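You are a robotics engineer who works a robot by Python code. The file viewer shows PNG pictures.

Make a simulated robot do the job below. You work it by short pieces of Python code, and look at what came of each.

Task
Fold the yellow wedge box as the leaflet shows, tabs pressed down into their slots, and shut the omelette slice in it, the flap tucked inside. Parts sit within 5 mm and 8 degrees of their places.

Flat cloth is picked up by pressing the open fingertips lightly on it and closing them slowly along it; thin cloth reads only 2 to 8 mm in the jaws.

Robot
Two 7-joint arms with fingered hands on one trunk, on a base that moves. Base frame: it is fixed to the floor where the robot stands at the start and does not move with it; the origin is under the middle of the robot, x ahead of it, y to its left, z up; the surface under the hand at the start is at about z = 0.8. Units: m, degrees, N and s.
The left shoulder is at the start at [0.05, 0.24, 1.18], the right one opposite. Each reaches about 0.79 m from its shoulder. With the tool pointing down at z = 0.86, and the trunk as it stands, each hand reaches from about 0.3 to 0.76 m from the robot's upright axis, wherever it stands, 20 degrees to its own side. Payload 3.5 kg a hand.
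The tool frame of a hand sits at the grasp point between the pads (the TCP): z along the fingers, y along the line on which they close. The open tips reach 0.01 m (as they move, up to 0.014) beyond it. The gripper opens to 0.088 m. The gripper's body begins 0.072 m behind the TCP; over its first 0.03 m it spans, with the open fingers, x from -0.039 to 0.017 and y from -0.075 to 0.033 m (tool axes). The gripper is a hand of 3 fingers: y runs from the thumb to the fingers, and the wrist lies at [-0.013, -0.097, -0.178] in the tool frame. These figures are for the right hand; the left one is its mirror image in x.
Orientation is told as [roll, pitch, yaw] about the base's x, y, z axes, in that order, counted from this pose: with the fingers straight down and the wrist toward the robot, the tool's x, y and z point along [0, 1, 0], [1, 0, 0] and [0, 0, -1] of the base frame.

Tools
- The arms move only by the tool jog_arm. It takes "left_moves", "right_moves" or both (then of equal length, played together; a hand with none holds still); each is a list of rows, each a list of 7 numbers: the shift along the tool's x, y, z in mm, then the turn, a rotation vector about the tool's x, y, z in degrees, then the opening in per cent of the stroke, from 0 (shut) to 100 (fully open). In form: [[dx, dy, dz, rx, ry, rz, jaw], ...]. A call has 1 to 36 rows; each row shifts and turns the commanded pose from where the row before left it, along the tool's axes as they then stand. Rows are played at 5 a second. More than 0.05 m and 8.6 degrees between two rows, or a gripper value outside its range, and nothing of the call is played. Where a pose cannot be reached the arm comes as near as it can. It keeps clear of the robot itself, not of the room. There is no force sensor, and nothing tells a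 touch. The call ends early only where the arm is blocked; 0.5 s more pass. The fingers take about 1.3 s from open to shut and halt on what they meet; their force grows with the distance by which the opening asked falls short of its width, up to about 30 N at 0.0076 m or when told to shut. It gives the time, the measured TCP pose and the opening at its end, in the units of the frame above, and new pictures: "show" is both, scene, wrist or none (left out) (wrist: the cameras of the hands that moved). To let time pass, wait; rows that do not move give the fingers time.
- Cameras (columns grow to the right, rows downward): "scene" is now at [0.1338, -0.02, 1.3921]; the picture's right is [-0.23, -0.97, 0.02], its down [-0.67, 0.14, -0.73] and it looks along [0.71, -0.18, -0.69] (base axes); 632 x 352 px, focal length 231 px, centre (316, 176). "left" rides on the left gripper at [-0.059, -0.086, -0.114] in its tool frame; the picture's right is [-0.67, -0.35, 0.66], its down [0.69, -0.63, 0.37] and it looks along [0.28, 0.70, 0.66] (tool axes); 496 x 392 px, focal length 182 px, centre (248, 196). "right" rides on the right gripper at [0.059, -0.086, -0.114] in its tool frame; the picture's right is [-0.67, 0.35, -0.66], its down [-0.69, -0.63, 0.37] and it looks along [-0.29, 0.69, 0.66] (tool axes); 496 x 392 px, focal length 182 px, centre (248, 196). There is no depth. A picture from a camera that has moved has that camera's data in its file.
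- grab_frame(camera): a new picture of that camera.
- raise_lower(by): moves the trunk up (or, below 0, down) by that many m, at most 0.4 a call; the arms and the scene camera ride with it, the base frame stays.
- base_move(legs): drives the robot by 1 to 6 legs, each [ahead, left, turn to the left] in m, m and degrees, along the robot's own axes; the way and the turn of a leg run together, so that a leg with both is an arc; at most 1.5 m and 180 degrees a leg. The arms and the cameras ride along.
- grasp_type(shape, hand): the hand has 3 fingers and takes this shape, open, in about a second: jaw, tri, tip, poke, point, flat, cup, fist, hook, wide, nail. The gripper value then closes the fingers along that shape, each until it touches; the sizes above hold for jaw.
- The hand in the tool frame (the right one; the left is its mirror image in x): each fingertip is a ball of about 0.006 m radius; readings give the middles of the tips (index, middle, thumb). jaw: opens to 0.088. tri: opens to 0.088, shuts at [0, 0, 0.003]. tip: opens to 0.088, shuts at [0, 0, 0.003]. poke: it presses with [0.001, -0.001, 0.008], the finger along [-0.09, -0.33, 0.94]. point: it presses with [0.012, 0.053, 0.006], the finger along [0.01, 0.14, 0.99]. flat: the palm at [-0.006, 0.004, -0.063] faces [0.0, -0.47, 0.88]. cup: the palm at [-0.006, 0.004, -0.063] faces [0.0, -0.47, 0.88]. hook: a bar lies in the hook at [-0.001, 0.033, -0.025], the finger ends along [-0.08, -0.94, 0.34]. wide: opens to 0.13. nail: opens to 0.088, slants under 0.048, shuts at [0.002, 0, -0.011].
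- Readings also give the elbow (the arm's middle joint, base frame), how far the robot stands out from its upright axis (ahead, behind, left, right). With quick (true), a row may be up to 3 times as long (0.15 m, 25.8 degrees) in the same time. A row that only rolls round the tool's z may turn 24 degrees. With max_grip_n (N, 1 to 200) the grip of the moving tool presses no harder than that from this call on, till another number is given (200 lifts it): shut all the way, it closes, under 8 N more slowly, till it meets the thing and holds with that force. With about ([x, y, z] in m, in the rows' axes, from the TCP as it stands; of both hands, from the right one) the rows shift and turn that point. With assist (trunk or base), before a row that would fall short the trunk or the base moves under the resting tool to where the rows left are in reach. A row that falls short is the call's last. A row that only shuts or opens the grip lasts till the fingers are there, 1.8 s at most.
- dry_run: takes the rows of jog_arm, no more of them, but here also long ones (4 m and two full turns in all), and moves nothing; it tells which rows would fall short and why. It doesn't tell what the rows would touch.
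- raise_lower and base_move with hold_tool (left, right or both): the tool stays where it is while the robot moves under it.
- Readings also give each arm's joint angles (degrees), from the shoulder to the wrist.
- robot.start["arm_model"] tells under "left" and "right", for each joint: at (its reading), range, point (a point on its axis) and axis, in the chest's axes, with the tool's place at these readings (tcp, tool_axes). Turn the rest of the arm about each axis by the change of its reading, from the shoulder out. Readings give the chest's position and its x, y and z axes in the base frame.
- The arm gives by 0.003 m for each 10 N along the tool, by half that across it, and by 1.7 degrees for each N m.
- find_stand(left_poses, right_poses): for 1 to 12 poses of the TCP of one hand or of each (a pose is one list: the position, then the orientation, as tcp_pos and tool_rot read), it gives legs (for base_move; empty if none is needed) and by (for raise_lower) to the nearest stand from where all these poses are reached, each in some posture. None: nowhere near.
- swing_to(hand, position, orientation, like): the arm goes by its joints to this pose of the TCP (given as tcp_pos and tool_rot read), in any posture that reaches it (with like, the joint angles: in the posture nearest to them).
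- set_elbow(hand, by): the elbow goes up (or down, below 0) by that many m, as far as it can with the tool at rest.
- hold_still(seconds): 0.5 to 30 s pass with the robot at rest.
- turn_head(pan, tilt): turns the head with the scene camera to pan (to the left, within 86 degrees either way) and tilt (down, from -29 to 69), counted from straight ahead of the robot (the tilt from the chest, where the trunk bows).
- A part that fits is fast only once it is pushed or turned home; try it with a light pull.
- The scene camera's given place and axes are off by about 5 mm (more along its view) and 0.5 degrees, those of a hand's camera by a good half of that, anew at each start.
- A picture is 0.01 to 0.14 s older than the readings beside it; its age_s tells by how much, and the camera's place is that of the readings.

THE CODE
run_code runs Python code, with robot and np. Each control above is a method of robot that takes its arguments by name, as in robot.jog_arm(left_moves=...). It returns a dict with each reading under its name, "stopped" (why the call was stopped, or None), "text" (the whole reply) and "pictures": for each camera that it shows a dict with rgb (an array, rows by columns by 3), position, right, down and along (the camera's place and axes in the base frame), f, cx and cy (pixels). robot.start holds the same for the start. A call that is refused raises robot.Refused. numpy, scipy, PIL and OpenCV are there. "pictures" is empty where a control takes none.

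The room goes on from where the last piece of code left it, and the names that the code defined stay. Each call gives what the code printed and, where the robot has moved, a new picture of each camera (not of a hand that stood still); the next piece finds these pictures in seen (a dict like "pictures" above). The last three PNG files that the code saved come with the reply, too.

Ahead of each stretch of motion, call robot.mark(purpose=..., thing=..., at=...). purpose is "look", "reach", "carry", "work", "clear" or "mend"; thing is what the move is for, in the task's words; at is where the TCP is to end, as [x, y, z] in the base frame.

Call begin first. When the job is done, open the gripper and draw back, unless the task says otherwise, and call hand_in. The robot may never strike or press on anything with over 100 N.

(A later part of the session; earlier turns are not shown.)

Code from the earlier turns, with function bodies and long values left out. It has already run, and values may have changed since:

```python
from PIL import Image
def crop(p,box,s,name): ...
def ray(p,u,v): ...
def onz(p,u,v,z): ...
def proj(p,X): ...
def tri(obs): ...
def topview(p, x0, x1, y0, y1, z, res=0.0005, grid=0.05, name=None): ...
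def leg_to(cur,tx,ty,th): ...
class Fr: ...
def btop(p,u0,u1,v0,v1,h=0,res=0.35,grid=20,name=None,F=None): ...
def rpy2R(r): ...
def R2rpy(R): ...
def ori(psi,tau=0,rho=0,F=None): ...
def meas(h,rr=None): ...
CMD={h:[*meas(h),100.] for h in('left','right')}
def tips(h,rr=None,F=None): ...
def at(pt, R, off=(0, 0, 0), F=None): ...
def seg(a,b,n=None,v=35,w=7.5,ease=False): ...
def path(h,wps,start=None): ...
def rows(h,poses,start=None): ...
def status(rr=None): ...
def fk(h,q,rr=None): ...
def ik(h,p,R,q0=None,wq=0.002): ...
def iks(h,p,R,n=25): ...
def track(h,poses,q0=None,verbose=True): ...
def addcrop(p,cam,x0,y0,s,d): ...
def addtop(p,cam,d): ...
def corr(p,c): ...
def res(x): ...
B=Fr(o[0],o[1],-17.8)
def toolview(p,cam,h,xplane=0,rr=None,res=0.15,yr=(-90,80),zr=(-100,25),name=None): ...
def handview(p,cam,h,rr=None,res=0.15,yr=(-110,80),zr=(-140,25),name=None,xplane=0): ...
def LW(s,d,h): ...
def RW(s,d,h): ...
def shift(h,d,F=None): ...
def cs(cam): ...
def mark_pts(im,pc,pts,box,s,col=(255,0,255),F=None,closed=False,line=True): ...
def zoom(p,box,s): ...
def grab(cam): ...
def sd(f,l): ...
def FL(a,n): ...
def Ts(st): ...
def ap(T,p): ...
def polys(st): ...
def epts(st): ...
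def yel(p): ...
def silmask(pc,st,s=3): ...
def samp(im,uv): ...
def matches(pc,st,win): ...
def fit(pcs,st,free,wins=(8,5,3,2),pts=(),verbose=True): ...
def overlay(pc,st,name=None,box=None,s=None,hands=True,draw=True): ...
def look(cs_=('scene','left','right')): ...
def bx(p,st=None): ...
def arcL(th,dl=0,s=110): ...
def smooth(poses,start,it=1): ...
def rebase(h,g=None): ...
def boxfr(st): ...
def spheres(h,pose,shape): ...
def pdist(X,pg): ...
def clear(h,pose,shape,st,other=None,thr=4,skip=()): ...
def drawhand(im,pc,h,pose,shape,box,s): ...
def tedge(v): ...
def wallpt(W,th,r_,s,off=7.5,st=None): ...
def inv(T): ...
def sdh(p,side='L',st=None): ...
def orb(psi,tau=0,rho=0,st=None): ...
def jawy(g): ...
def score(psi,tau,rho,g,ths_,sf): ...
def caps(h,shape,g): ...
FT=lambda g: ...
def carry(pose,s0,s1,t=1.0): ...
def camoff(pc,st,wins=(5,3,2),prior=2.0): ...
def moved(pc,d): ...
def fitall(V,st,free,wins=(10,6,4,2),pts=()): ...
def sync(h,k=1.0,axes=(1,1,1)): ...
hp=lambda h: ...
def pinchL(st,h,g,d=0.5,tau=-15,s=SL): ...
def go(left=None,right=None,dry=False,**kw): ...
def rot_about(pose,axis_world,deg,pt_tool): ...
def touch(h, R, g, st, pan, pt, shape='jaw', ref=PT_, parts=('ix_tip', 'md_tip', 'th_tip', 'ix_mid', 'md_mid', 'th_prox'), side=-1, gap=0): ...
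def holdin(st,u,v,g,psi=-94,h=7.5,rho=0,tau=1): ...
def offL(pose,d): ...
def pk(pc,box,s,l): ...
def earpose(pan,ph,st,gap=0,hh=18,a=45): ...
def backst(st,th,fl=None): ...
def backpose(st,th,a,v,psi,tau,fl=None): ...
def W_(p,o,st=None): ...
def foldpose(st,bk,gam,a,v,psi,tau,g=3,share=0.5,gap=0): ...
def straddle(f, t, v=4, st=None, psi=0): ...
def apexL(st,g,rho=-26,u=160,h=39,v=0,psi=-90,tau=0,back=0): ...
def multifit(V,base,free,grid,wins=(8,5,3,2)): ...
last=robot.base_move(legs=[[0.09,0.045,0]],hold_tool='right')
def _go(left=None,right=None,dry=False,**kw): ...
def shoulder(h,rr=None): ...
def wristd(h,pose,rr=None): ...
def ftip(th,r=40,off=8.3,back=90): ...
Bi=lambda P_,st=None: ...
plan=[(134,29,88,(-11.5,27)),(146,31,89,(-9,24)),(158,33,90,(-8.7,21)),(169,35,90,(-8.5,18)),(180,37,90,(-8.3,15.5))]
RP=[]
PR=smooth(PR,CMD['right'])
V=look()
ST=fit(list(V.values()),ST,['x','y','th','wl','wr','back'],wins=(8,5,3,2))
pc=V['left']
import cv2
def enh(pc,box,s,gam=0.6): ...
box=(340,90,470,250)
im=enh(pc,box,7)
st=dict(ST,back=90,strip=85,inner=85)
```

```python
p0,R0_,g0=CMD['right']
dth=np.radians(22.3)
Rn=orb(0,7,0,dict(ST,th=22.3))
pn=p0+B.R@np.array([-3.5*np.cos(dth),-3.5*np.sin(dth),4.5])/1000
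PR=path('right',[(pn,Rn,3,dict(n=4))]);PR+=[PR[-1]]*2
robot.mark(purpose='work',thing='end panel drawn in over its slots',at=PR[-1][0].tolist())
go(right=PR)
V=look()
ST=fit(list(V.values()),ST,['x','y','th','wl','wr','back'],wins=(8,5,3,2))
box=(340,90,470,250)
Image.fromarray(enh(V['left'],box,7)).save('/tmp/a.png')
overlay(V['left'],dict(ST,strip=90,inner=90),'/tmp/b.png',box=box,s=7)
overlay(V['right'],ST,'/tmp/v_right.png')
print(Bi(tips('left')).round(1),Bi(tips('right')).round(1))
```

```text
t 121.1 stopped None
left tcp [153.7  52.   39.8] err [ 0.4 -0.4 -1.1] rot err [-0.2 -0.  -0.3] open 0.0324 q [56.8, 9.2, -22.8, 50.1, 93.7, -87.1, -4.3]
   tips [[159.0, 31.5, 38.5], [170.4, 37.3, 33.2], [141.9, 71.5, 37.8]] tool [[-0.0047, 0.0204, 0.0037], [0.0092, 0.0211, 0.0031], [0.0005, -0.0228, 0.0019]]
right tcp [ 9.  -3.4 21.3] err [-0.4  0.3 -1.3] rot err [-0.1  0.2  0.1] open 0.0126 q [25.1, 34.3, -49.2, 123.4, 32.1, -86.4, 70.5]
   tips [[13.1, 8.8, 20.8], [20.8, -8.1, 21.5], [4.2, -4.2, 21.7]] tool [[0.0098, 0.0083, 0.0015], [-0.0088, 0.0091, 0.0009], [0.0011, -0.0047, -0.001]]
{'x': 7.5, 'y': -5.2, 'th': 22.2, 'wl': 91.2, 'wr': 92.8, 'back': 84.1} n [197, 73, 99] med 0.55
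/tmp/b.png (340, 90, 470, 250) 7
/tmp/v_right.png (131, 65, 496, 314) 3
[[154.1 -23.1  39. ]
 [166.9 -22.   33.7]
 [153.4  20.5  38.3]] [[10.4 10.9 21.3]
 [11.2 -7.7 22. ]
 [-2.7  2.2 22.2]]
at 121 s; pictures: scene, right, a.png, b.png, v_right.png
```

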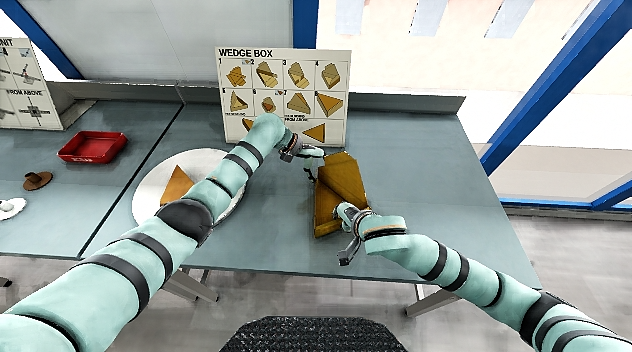

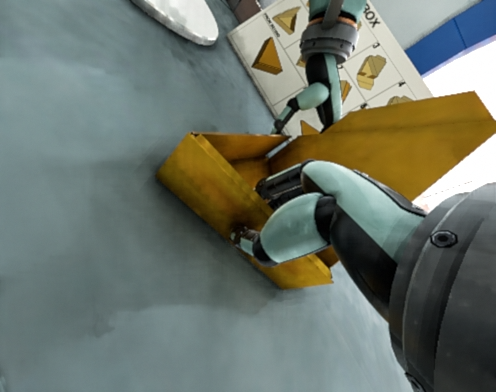

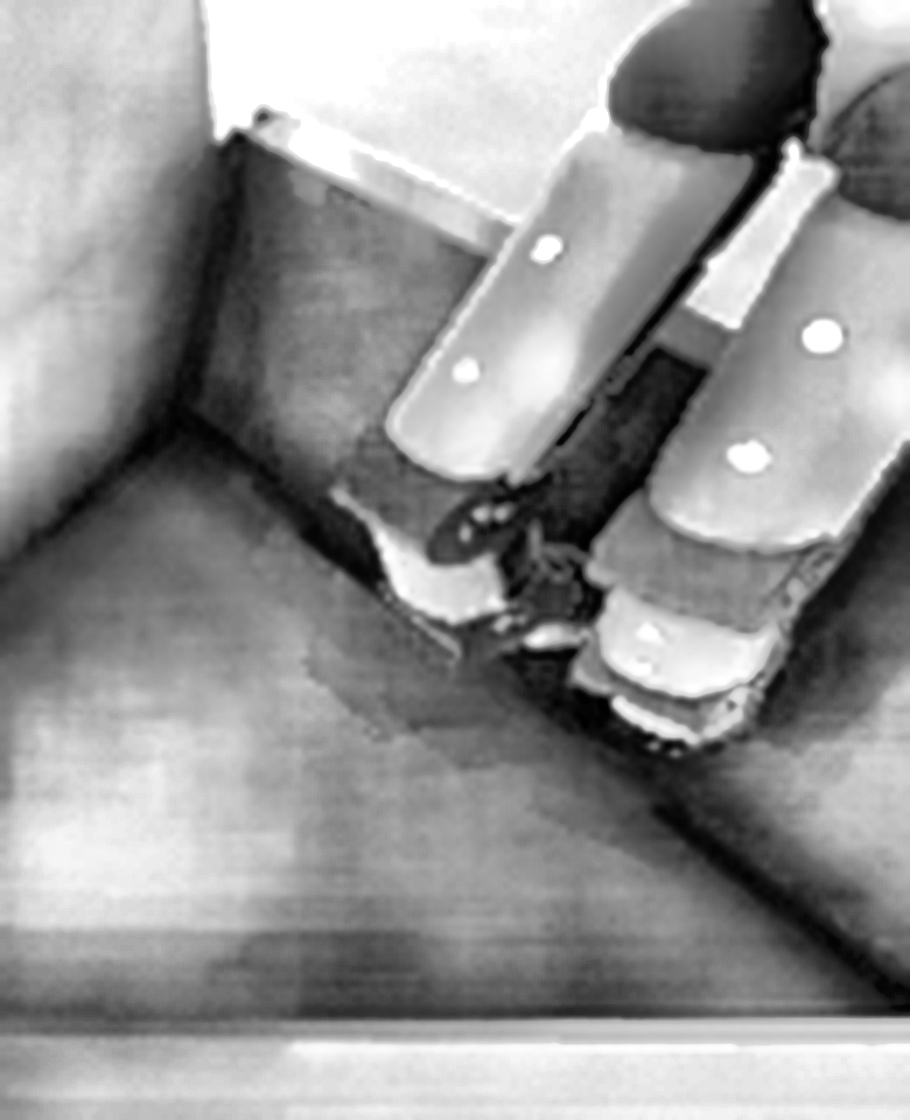

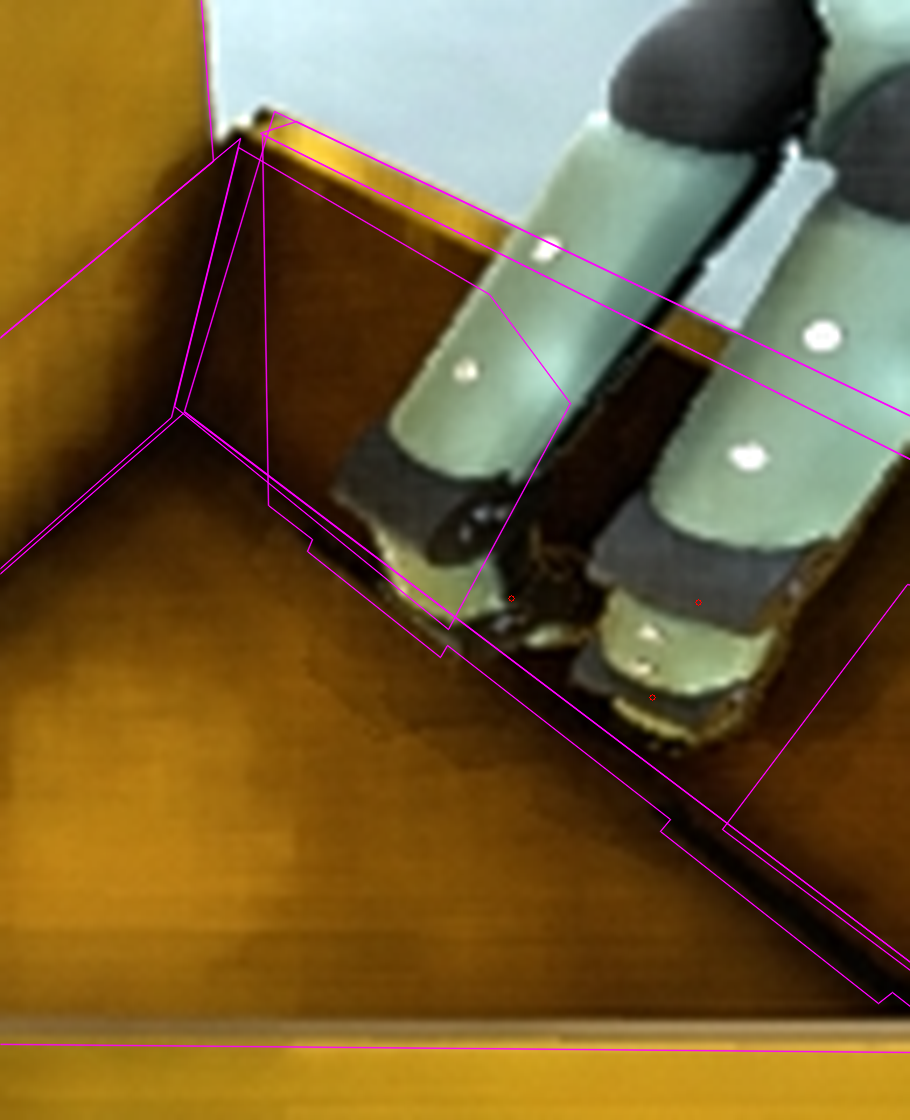

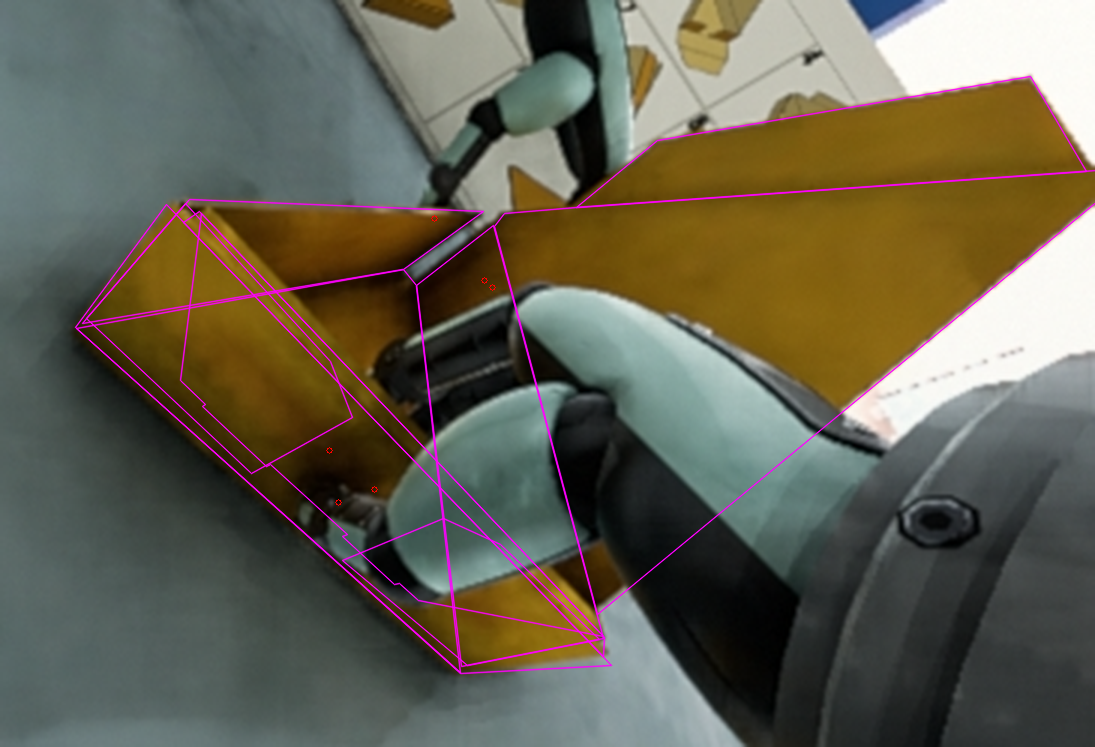

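```python
p0,R0_,g0=CMD['right']
e=np.array([np.cos(dth),np.sin(dth),0])
R1=orb(0,0,0,dict(ST,th=22.3));R2=orb(0,-4,0,dict(ST,th=22.3))
p1=p0+B.R@(2.5*e+[0,0,-2.0])/1000
p2=p0+B.R@(2.5*e+[0,0,-6.0])/1000
PR=path('right',[(p1,R1,5,dict(n=2)),(p2,R2,8,dict(n=3))]);PR+=[PR[-1]]
robot.mark(purpose='work',thing='tabs pressed down into their slots',at=PR[-1][0].tolist())
go(right=PR)
V=look()
ST=fit(list(V.values()),dict(ST,back=89,strip=90,inner=90),['x','y','th','wl','wr','back'],wins=(8,5,3,2))
Image.fromarray(enh(V['left'],box,7)).save('/tmp/a.png')
overlay(V['left'],ST,'/tmp/b.png',box=box,s=7)
overlay(V['right'],ST,'/tmp/v_right.png',box=(140,110,350,310),s=5,draw=False)
print(Bi(tips('left')).round(1),Bi(tips('right')).round(1))
```

```text
t 122.8 stopped None
left tcp [152.9  53.7  40.3] err [-0.4  1.2 -0.6] rot err [-0.3 -0.1 -0.3] open 0.0309 q [56.9, 9.2, -22.8, 50.0, 93.8, -87.2, -4.3]
   tips [[158.1, 33.1, 39.0], [169.6, 39.0, 33.7], [141.1, 71.9, 37.1]] tool [[-0.0047, 0.0204, 0.0037], [0.0092, 0.0211, 0.0031], [0.0005, -0.0217, 0.0032]]
right tcp [10.7 -0.9 20.1] err [-1.1  1.9  3.5] rot err [ 0.  -0.1 -0. ] open 0.0111 q [31.0, 31.5, -47.7, 118.8, 48.7, -98.7, 72.8]
   tips [[16.3, 5.6, 17.7], [22.4, -5.6, 18.6], [4.0, -4.0, 20.3]] tool [[0.0039, 0.0078, 0.0019], [-0.0088, 0.0091, 0.0009], [-0.0003, -0.0074, 0.0003]]
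{'x': 6.3, 'y': -4.9, 'th': 22.0, 'wl': 90.9, 'wr': 92.3, 'back': 87.2} n [181, 62, 93] med 0.58
/tmp/b.png (340, 90, 470, 250) 7
/tmp/v_right.png (140, 110, 350, 310) 5
[[155.  -21.5  39.5]
 [167.8 -20.4  34.2]
 [153.8  20.8  37.6]] [[13.2  6.  18.2]
 [14.7 -6.7 19.1]
 [-1.8  1.7 20.8]]
at 123 s; pictures: scene, right, a.png, b.png, v_right.png
```

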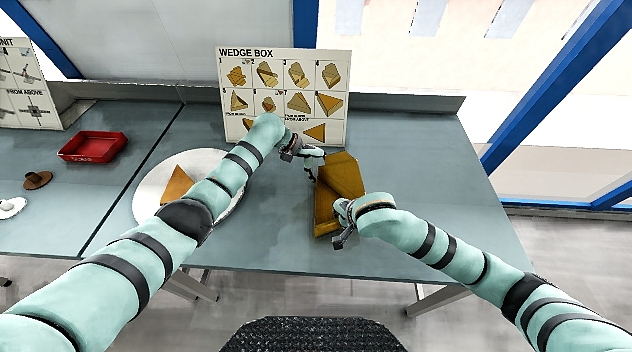

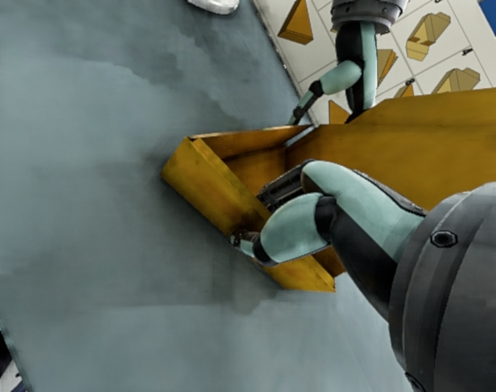

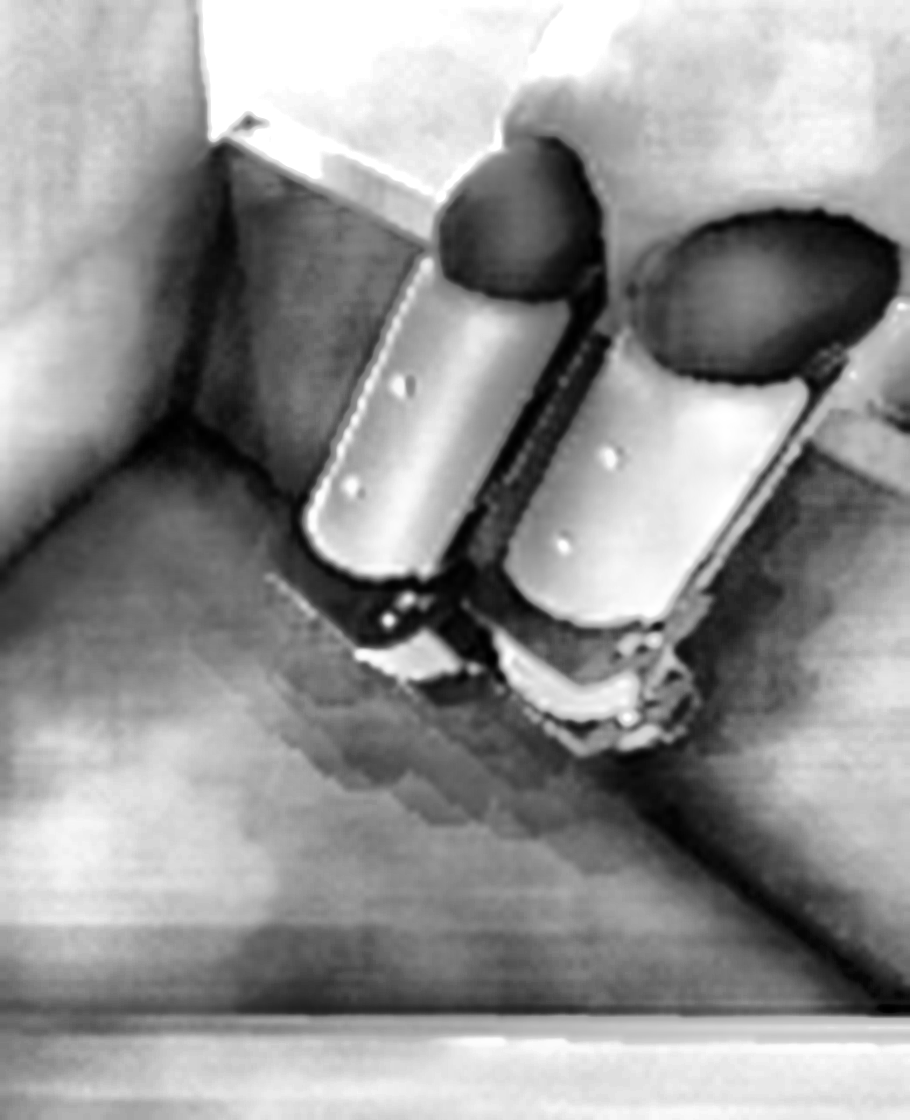

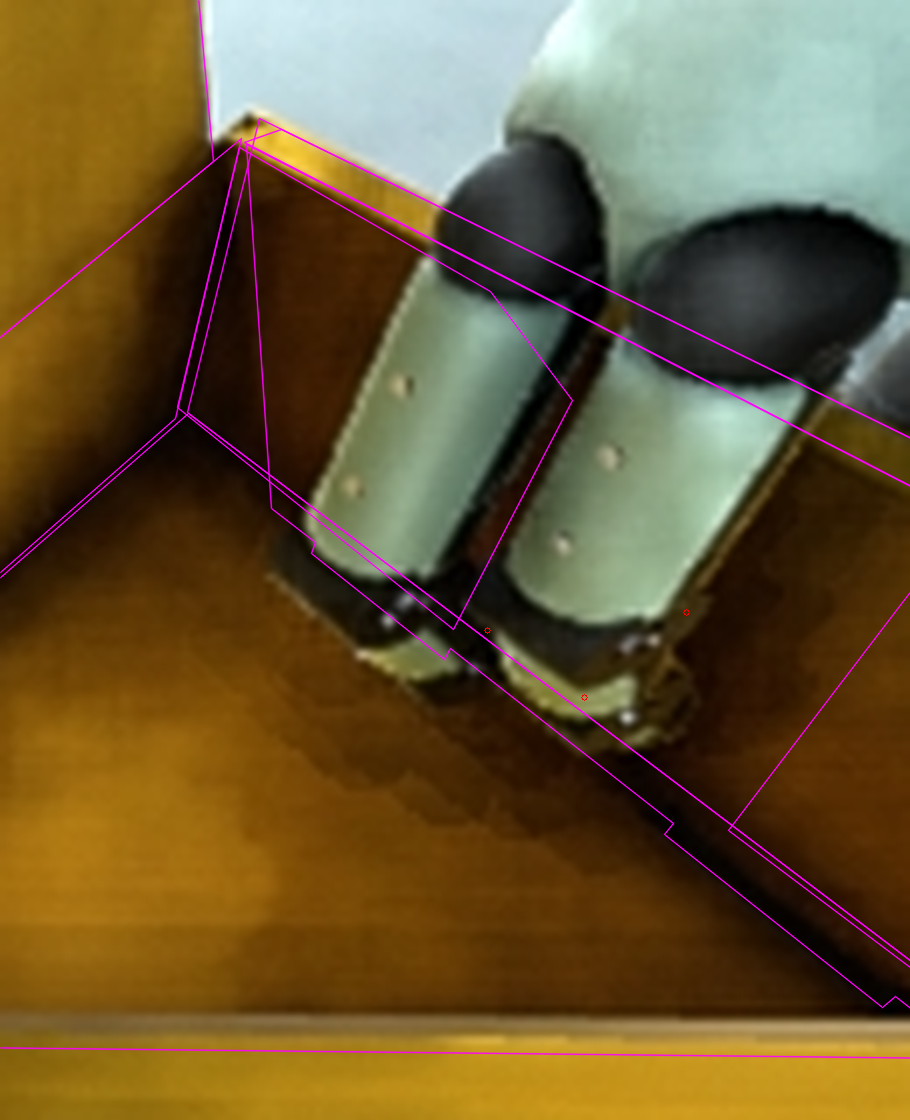

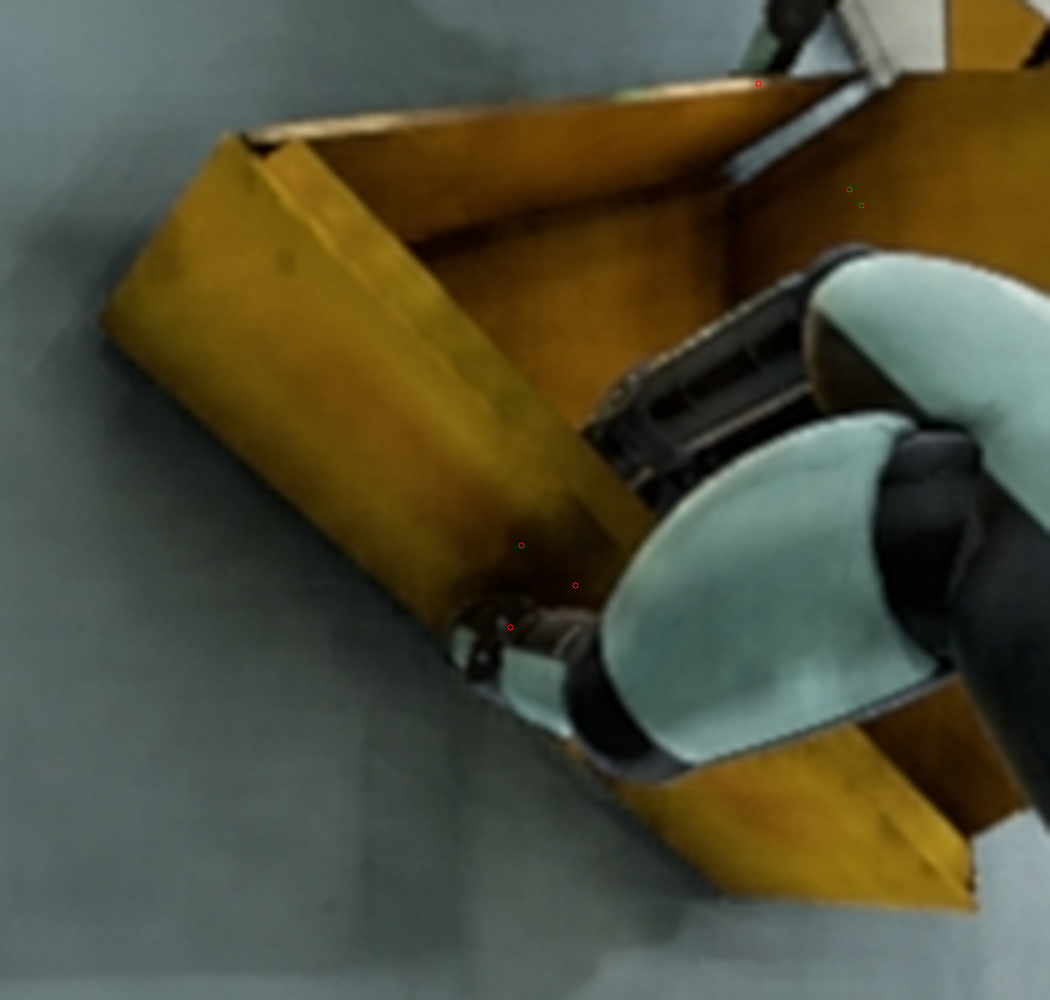

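```python
p0,R0_,g0=CMD['right']
PR=path('right',[(p0+[0,0,0.001],R0_,14,dict(n=2)),(p0+[0,0,0.010],R1,36,dict(n=3))])
robot.mark(purpose='clear',thing='end panel',at=PR[-1][0].tolist())
go(right=PR)
V=look()
ST=fit(list(V.values()),dict(ST,back=89,strip=90,inner=90),['x','y','th','wl','wr','back'],wins=(8,5,3,2))
Image.fromarray(enh(V['left'],box,7)).save('/tmp/a.png')
overlay(V['left'],ST,'/tmp/b.png',box=box,s=7)
overlay(V['right'],ST,'/tmp/v_right.png',box=(140,110,350,310),s=5,draw=False)
print(Bi(tips('left')).round(1),Bi(tips('right')).round(1))
```

```text
t 124.3 stopped None
left tcp [153.9  51.7  38.9] err [ 0.7 -0.7 -2. ] rot err [-0.2 -0.  -0.3] open 0.0299 q [56.8, 9.3, -22.8, 50.4, 93.7, -87.2, -4.0]
   tips [[159.3, 29.6, 37.1], [170.6, 37.0, 32.3], [140.5, 69.9, 36.5]] tool [[-0.0051, 0.0218, 0.0045], [0.0092, 0.0211, 0.0031], [-0.0012, -0.0225, 0.0031]]
right tcp [13.2 -3.  27. ] err [ 1.4 -0.2  0.4] rot err [-0.1  0.3  0.1] open 0.0299 q [29.6, 32.8, -47.5, 121.2, 44.6, -95.5, 72.1]
   tips [[32.5, 9.4, 23.4], [36.5, -3.8, 23.9], [-8.5, -11.6, 24.8]] tool [[0.0042, 0.0226, 0.0035], [-0.0096, 0.0213, 0.003], [0.0004, -0.0233, 0.0023]]
{'x': 8.4, 'y': -7.7, 'th': 22.7, 'wl': 89.8, 'wr': 92.4, 'back': 85.0} n [198, 80, 97] med 0.39
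/tmp/b.png (340, 90, 470, 250) 7
/tmp/v_right.png (140, 110, 350, 310) 5
[[153.6 -23.8  37.6]
 [166.9 -21.3  32.8]
 [151.8  20.7  37. ]] [[ 28.8   6.5  23.9]
 [ 27.5  -7.3  24.4]
 [-17.1   2.9  25.3]]
at 124 s; pictures: scene, right, a.png, b.png, v_right.png
```

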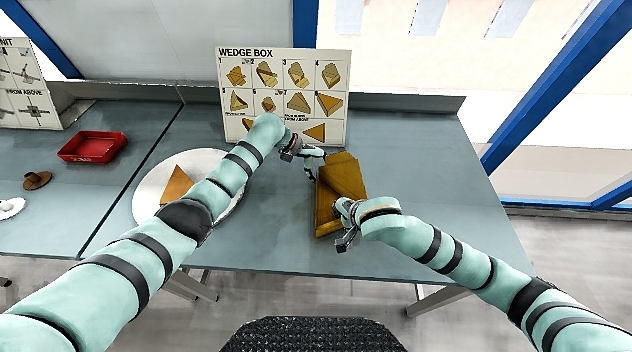

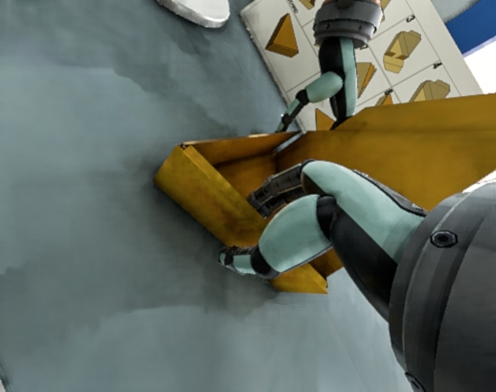

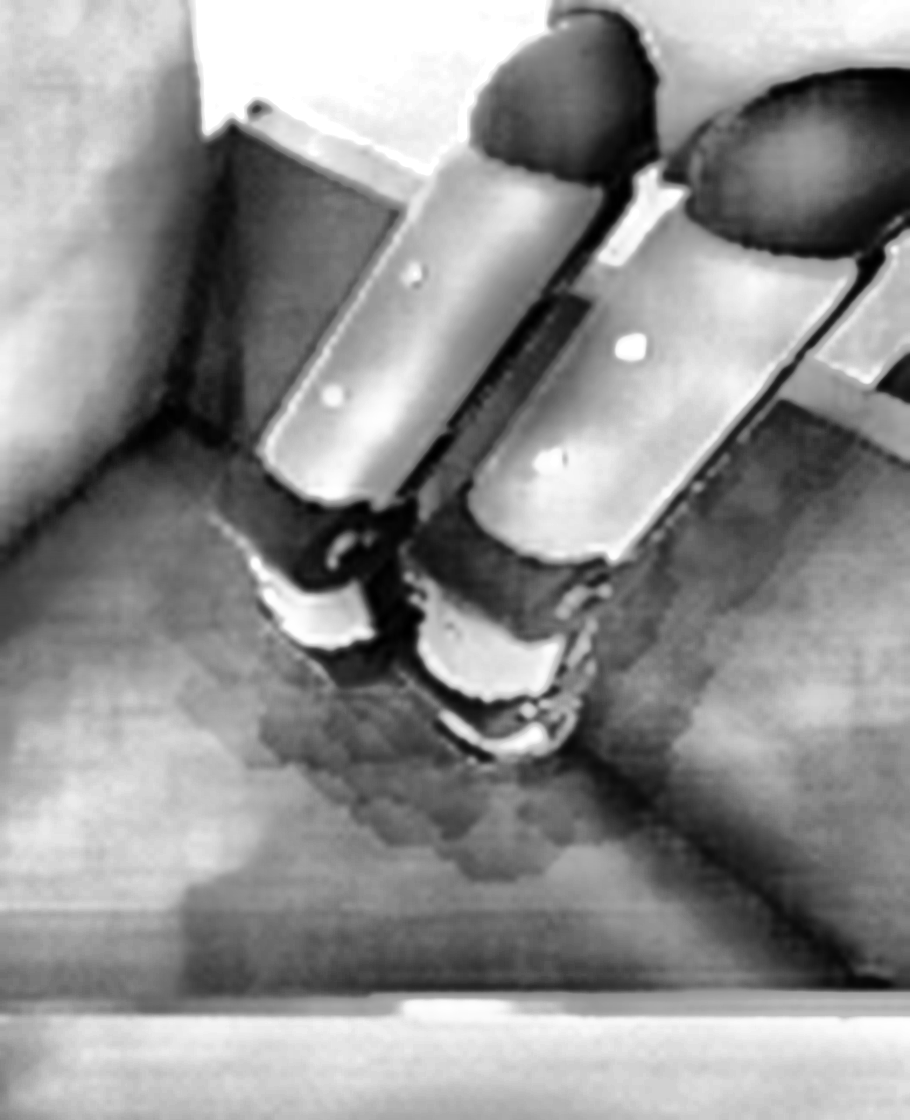

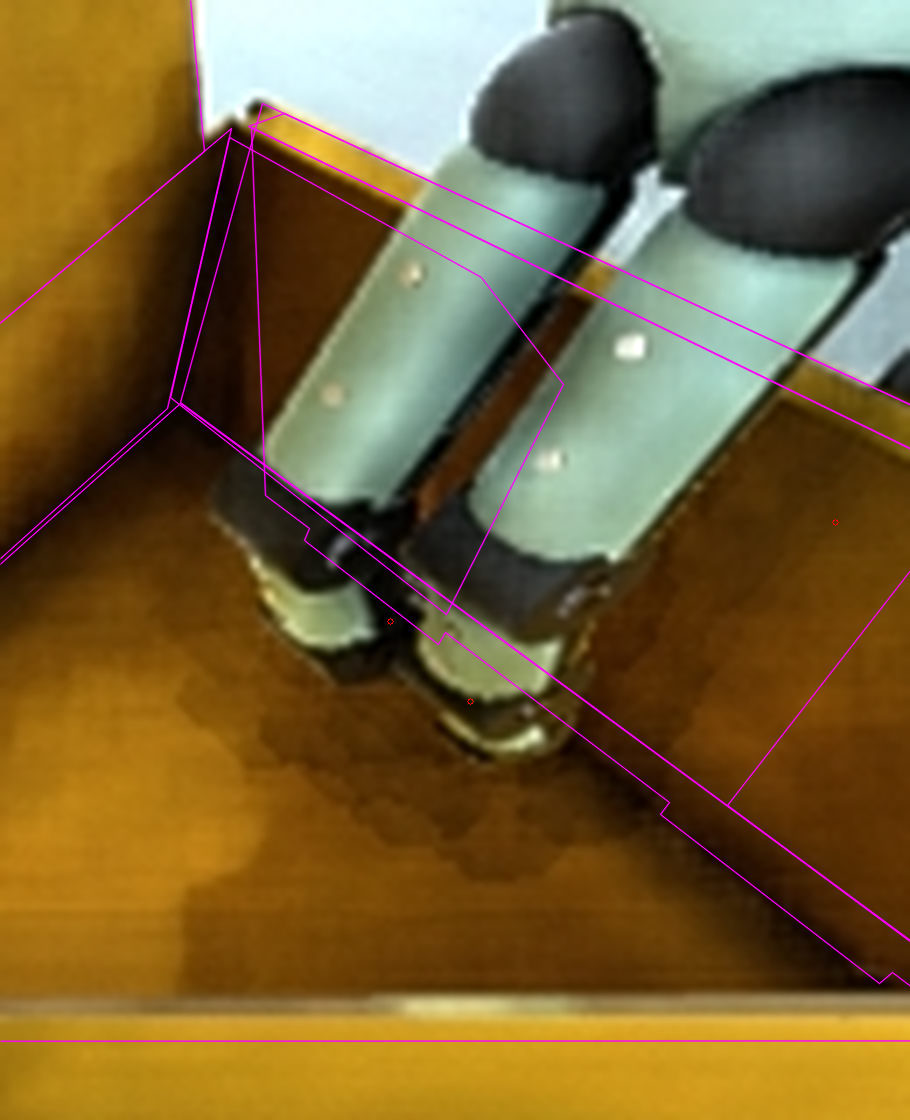

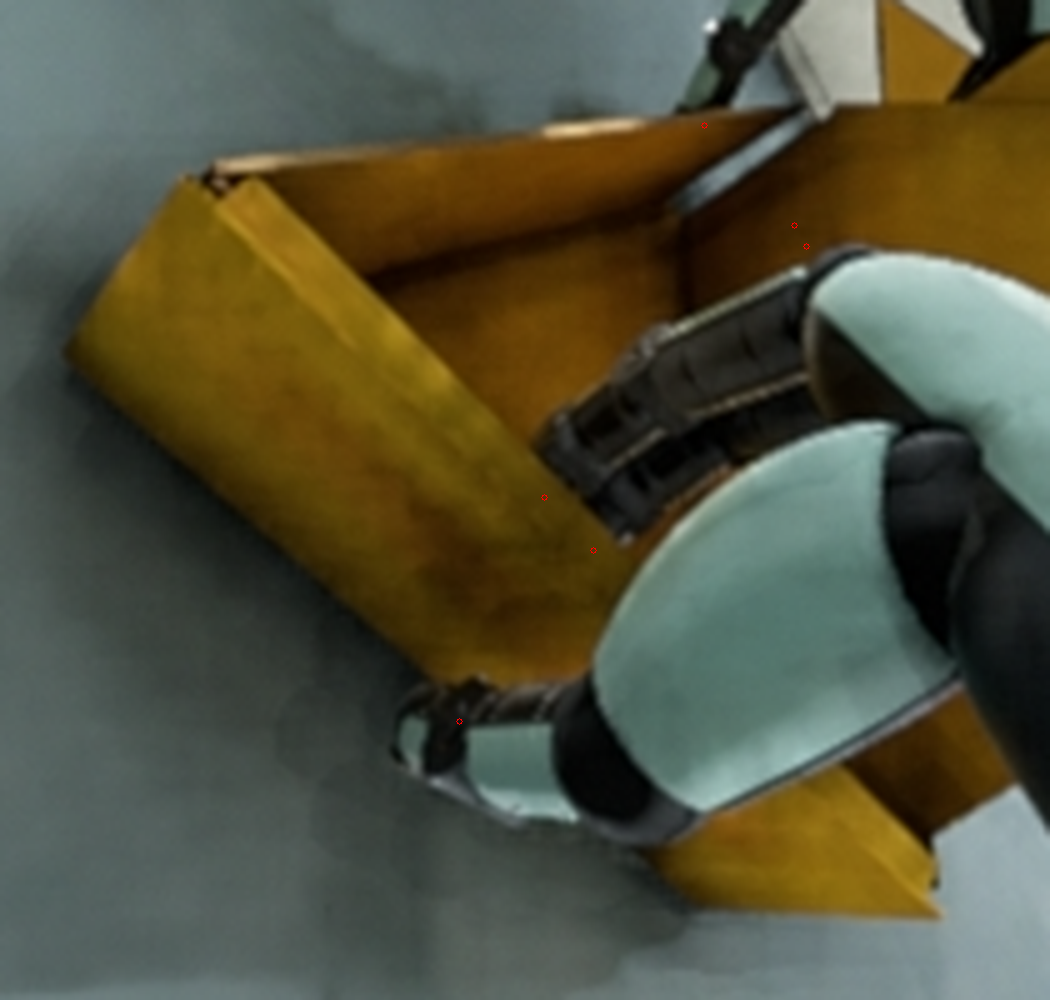

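```python
Rp=orb(0,-3,0)
def tb(u,v,h,R,g): return [B.w(bx((u,v,h))),R,g]
PR=path('right',[(*tb(3,1,50,R1,34),dict(n=1)),(*tb(0,1,68,Rp,24),dict(n=2)),(*tb(-1,1,72,Rp,0),dict(n=2)),(*tb(-1,1,65,Rp,0),dict(n=2)),(*tb(1.5,1,58,Rp,0),dict(n=3))])
PR+=[PR[-1]]
for p in PR: print(Bi(B.l(p[0])).round(1),round(p[2]),clear('right',p,'jaw',ST,thr=2))
robot.mark(purpose='work',thing='top of the end wall, to press the tabs down into their slots',at=PR[-1][0].tolist())
go(right=PR)
V=look()
ST=fit(list(V.values()),dict(ST,back=89,strip=90,inner=90),['x','y','th','wl','wr','back'],wins=(8,5,3,2))
box=(340,70,496,250)
Image.fromarray(enh(V['left'],box,6)).save('/tmp/a.png')
overlay(V['left'],ST,'/tmp/b.png',box=box,s=6)
overlay(V['right'],ST,'/tmp/v_right.png')
print(Bi(tips('left')).round(1),Bi(tips('right')).round(1))
```

```text
[ 3.  1. 50.] 34 {}
[ 1.5  1.  59. ] 29 {}
[-0.  1. 68.] 24 {}
[-0.5  1.  70. ] 12 {}
[-1.  1. 72.] 0 {}
[-1.   1.  68.5] 0 {}
[-1.  1. 65.] 0 {}
[-0.2  1.  62.7] 0 {'ix_tip:inner': 1.6, 'ix_tip:strip': 1.6, 'md_tip:inner': 1.2, 'md_tip:strip': 1.2, 'th_tip:back': 0.9, 'th_tip:strip': 0.9}
[ 0.7  1.  60.3] 0 {'ix_tip:inner': 0.4, 'ix_tip:strip': 0.4, 'md_tip:inner': 0.0, 'md_tip:strip': 0.0, 'th_tip:back': -1.5, 'th_tip:inner': 1.3, 'th_tip:strip': -1.5}
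[ 1.5  1.  58. ] 0 {'ix_tip:inner': -0.1, 'ix_tip:strip': -0.1, 'md_tip:inner': -0.3, 'md_tip:strip': -0.3, 'th_tip:back': -4.0, 'th_tip:inner': -0.6, 'th_tip:strip': -4.0}
[ 1.5  1.  58. ] 0 {'ix_tip:inner': -0.1, 'ix_tip:strip': -0.1, 'md_tip:inner': -0.3, 'md_tip:strip': -0.3, 'th_tip:back': -4.0, 'th_tip:inner': -0.6, 'th_tip:strip': -4.0}
t 127.0 stopped None
left tcp [150.9  52.4  40.7] err [-2.4 -0.  -0.2] rot err [-0.2 -0.  -0.3] open 0.0313 q [56.9, 9.2, -22.8, 50.1, 93.7, -87.1, -4.2]
   tips [[157.7, 30.0, 39.7], [167.6, 37.7, 34.1], [138.9, 71.1, 38.0]] tool [[-0.0044, 0.0228, 0.0033], [0.0092, 0.0211, 0.0031], [0.0003, -0.0222, 0.0028]]
right tcp [ 9.8 -5.4 61.7] err [0.4 0.8 4.2] rot err [-0.2 -0.4  0.2] open 0.0 q [33.1, 32.2, -44.1, 124.4, 55.6, -106.8, 76.0]
   tips [[11.2, 0.7, 57.4], [14.7, -12.7, 60.1], [6.1, -7.1, 58.4]] tool [[0.0051, 0.0039, 0.0041], [-0.0086, 0.0018, 0.0016], [-0.0001, -0.0039, 0.0035]]
{'x': 8.6, 'y': -10.4, 'th': 21.9, 'wl': 86.1, 'wr': 92.5, 'back': 82.2} n [119, 66, 107] med 0.41
/tmp/b.png (340, 70, 496, 250) 6
/tmp/v_right.png (120, 102, 487, 323) 3
[[153.4 -18.2  40.2]
 [165.4 -14.7  34.6]
 [151.3  27.   38.5]] [[ 6.6  9.3 57.9]
 [ 4.8 -4.4 60.6]
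 [-1.1  4.  58.9]]
at 127 s; pictures: scene, right, a.png, b.png, v_right.png
```

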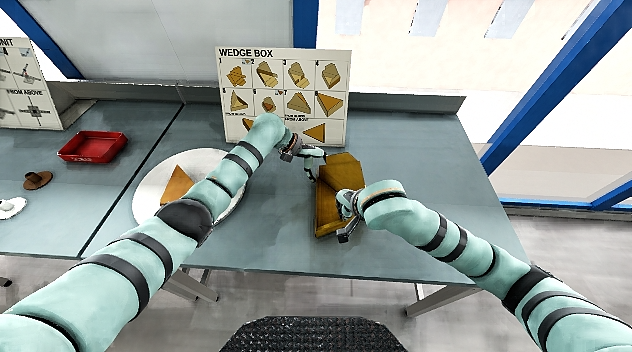

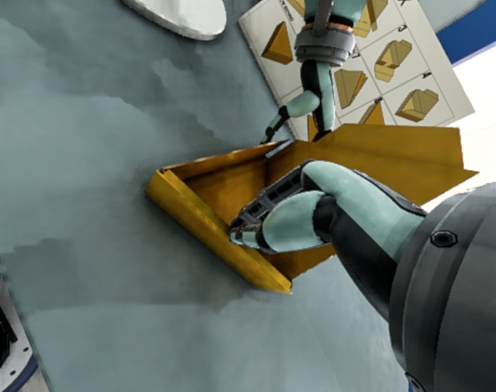

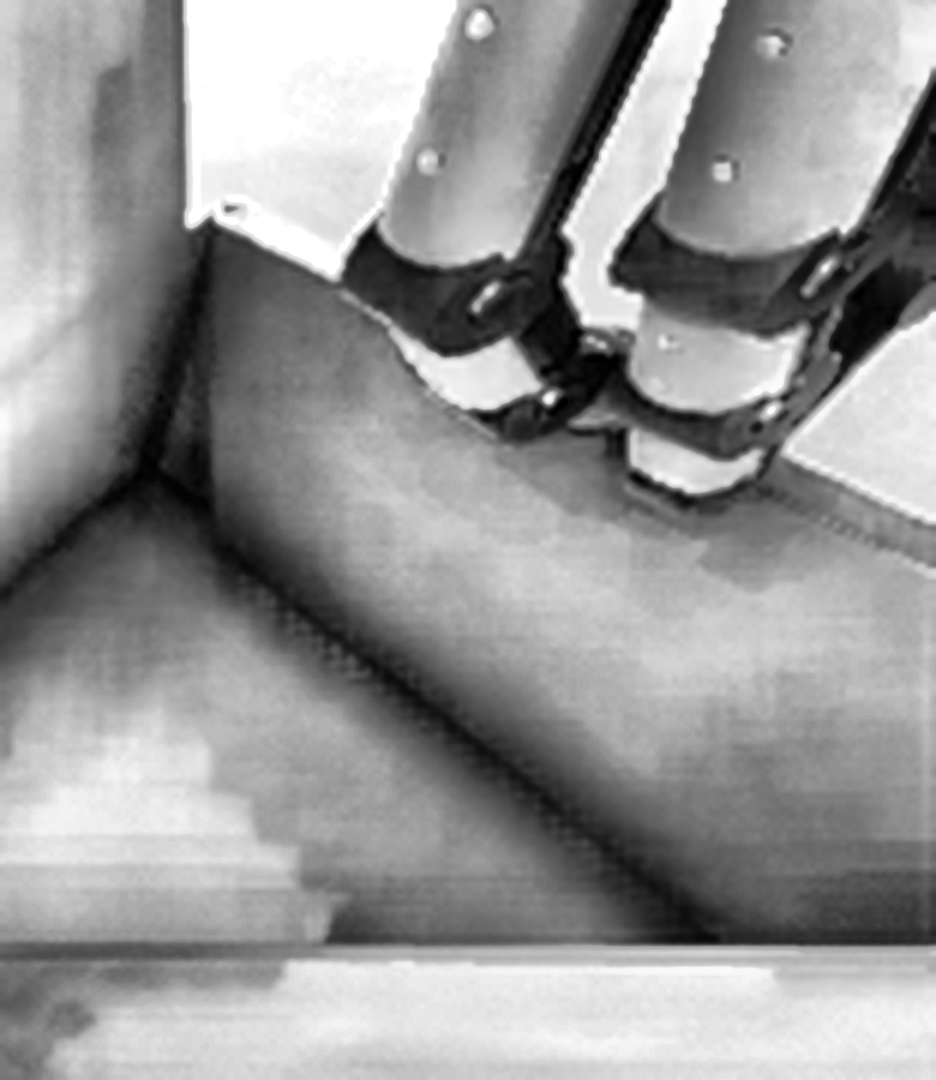

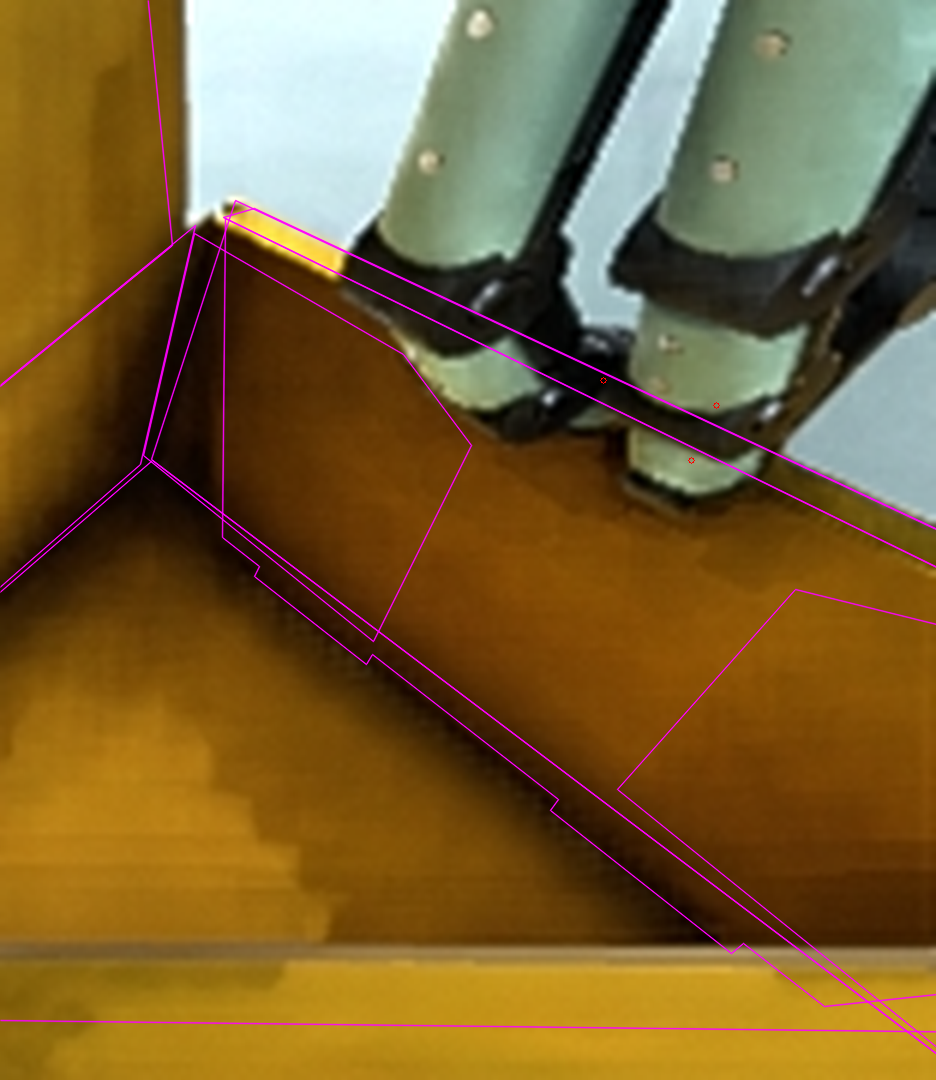

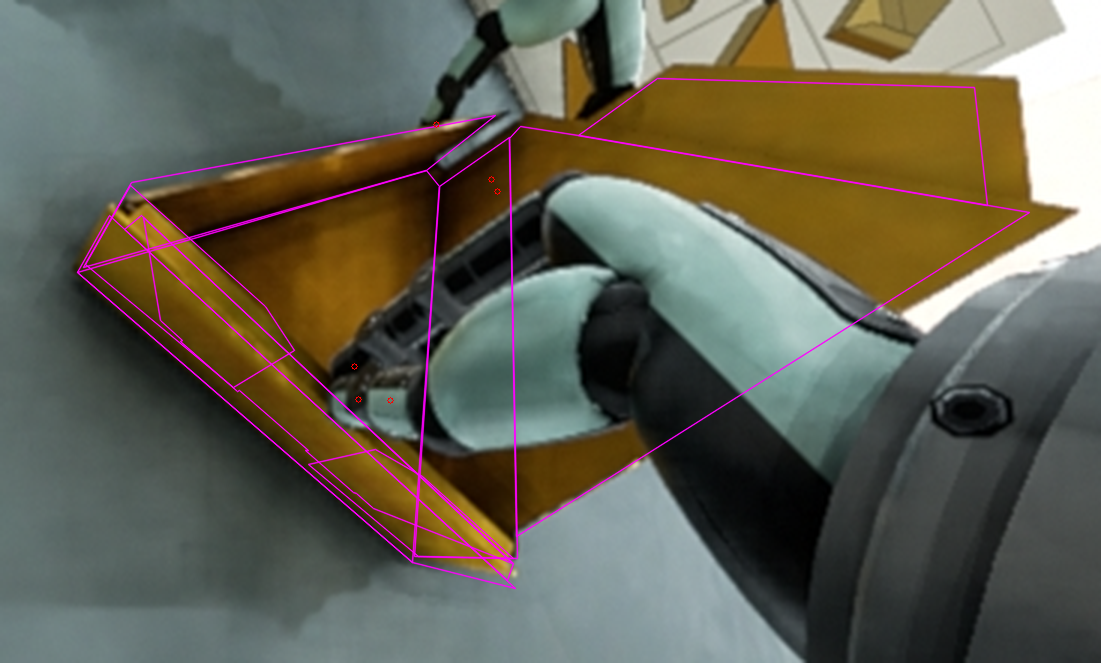

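```python
s2=fit(list(V.values()),dict(ST,wl=90,back=85,y=-8,th=22.5,ry=-3),['x','y','th','z','ry','rx','wl','wr','back'],wins=(12,8,5,3,2))
for c in V: overlay(V[c],s2,f'/tmp/v_{c}.png')
```

```text
{'x': 7.7, 'y': -9.3, 'th': 22.5, 'z': 0.9, 'ry': -2.4, 'rx': -0.6, 'wl': 90.4, 'wr': 92.0, 'back': 87.4} n [177, 78, 131] med 0.41
/tmp/v_scene.png (290, 127, 399, 263) 6
/tmp/v_left.png (192, 0, 496, 299) 3
/tmp/v_right.png (118, 98, 496, 319) 3
at 127 s; pictures: v_scene.png, v_left.png, v_right.png
```

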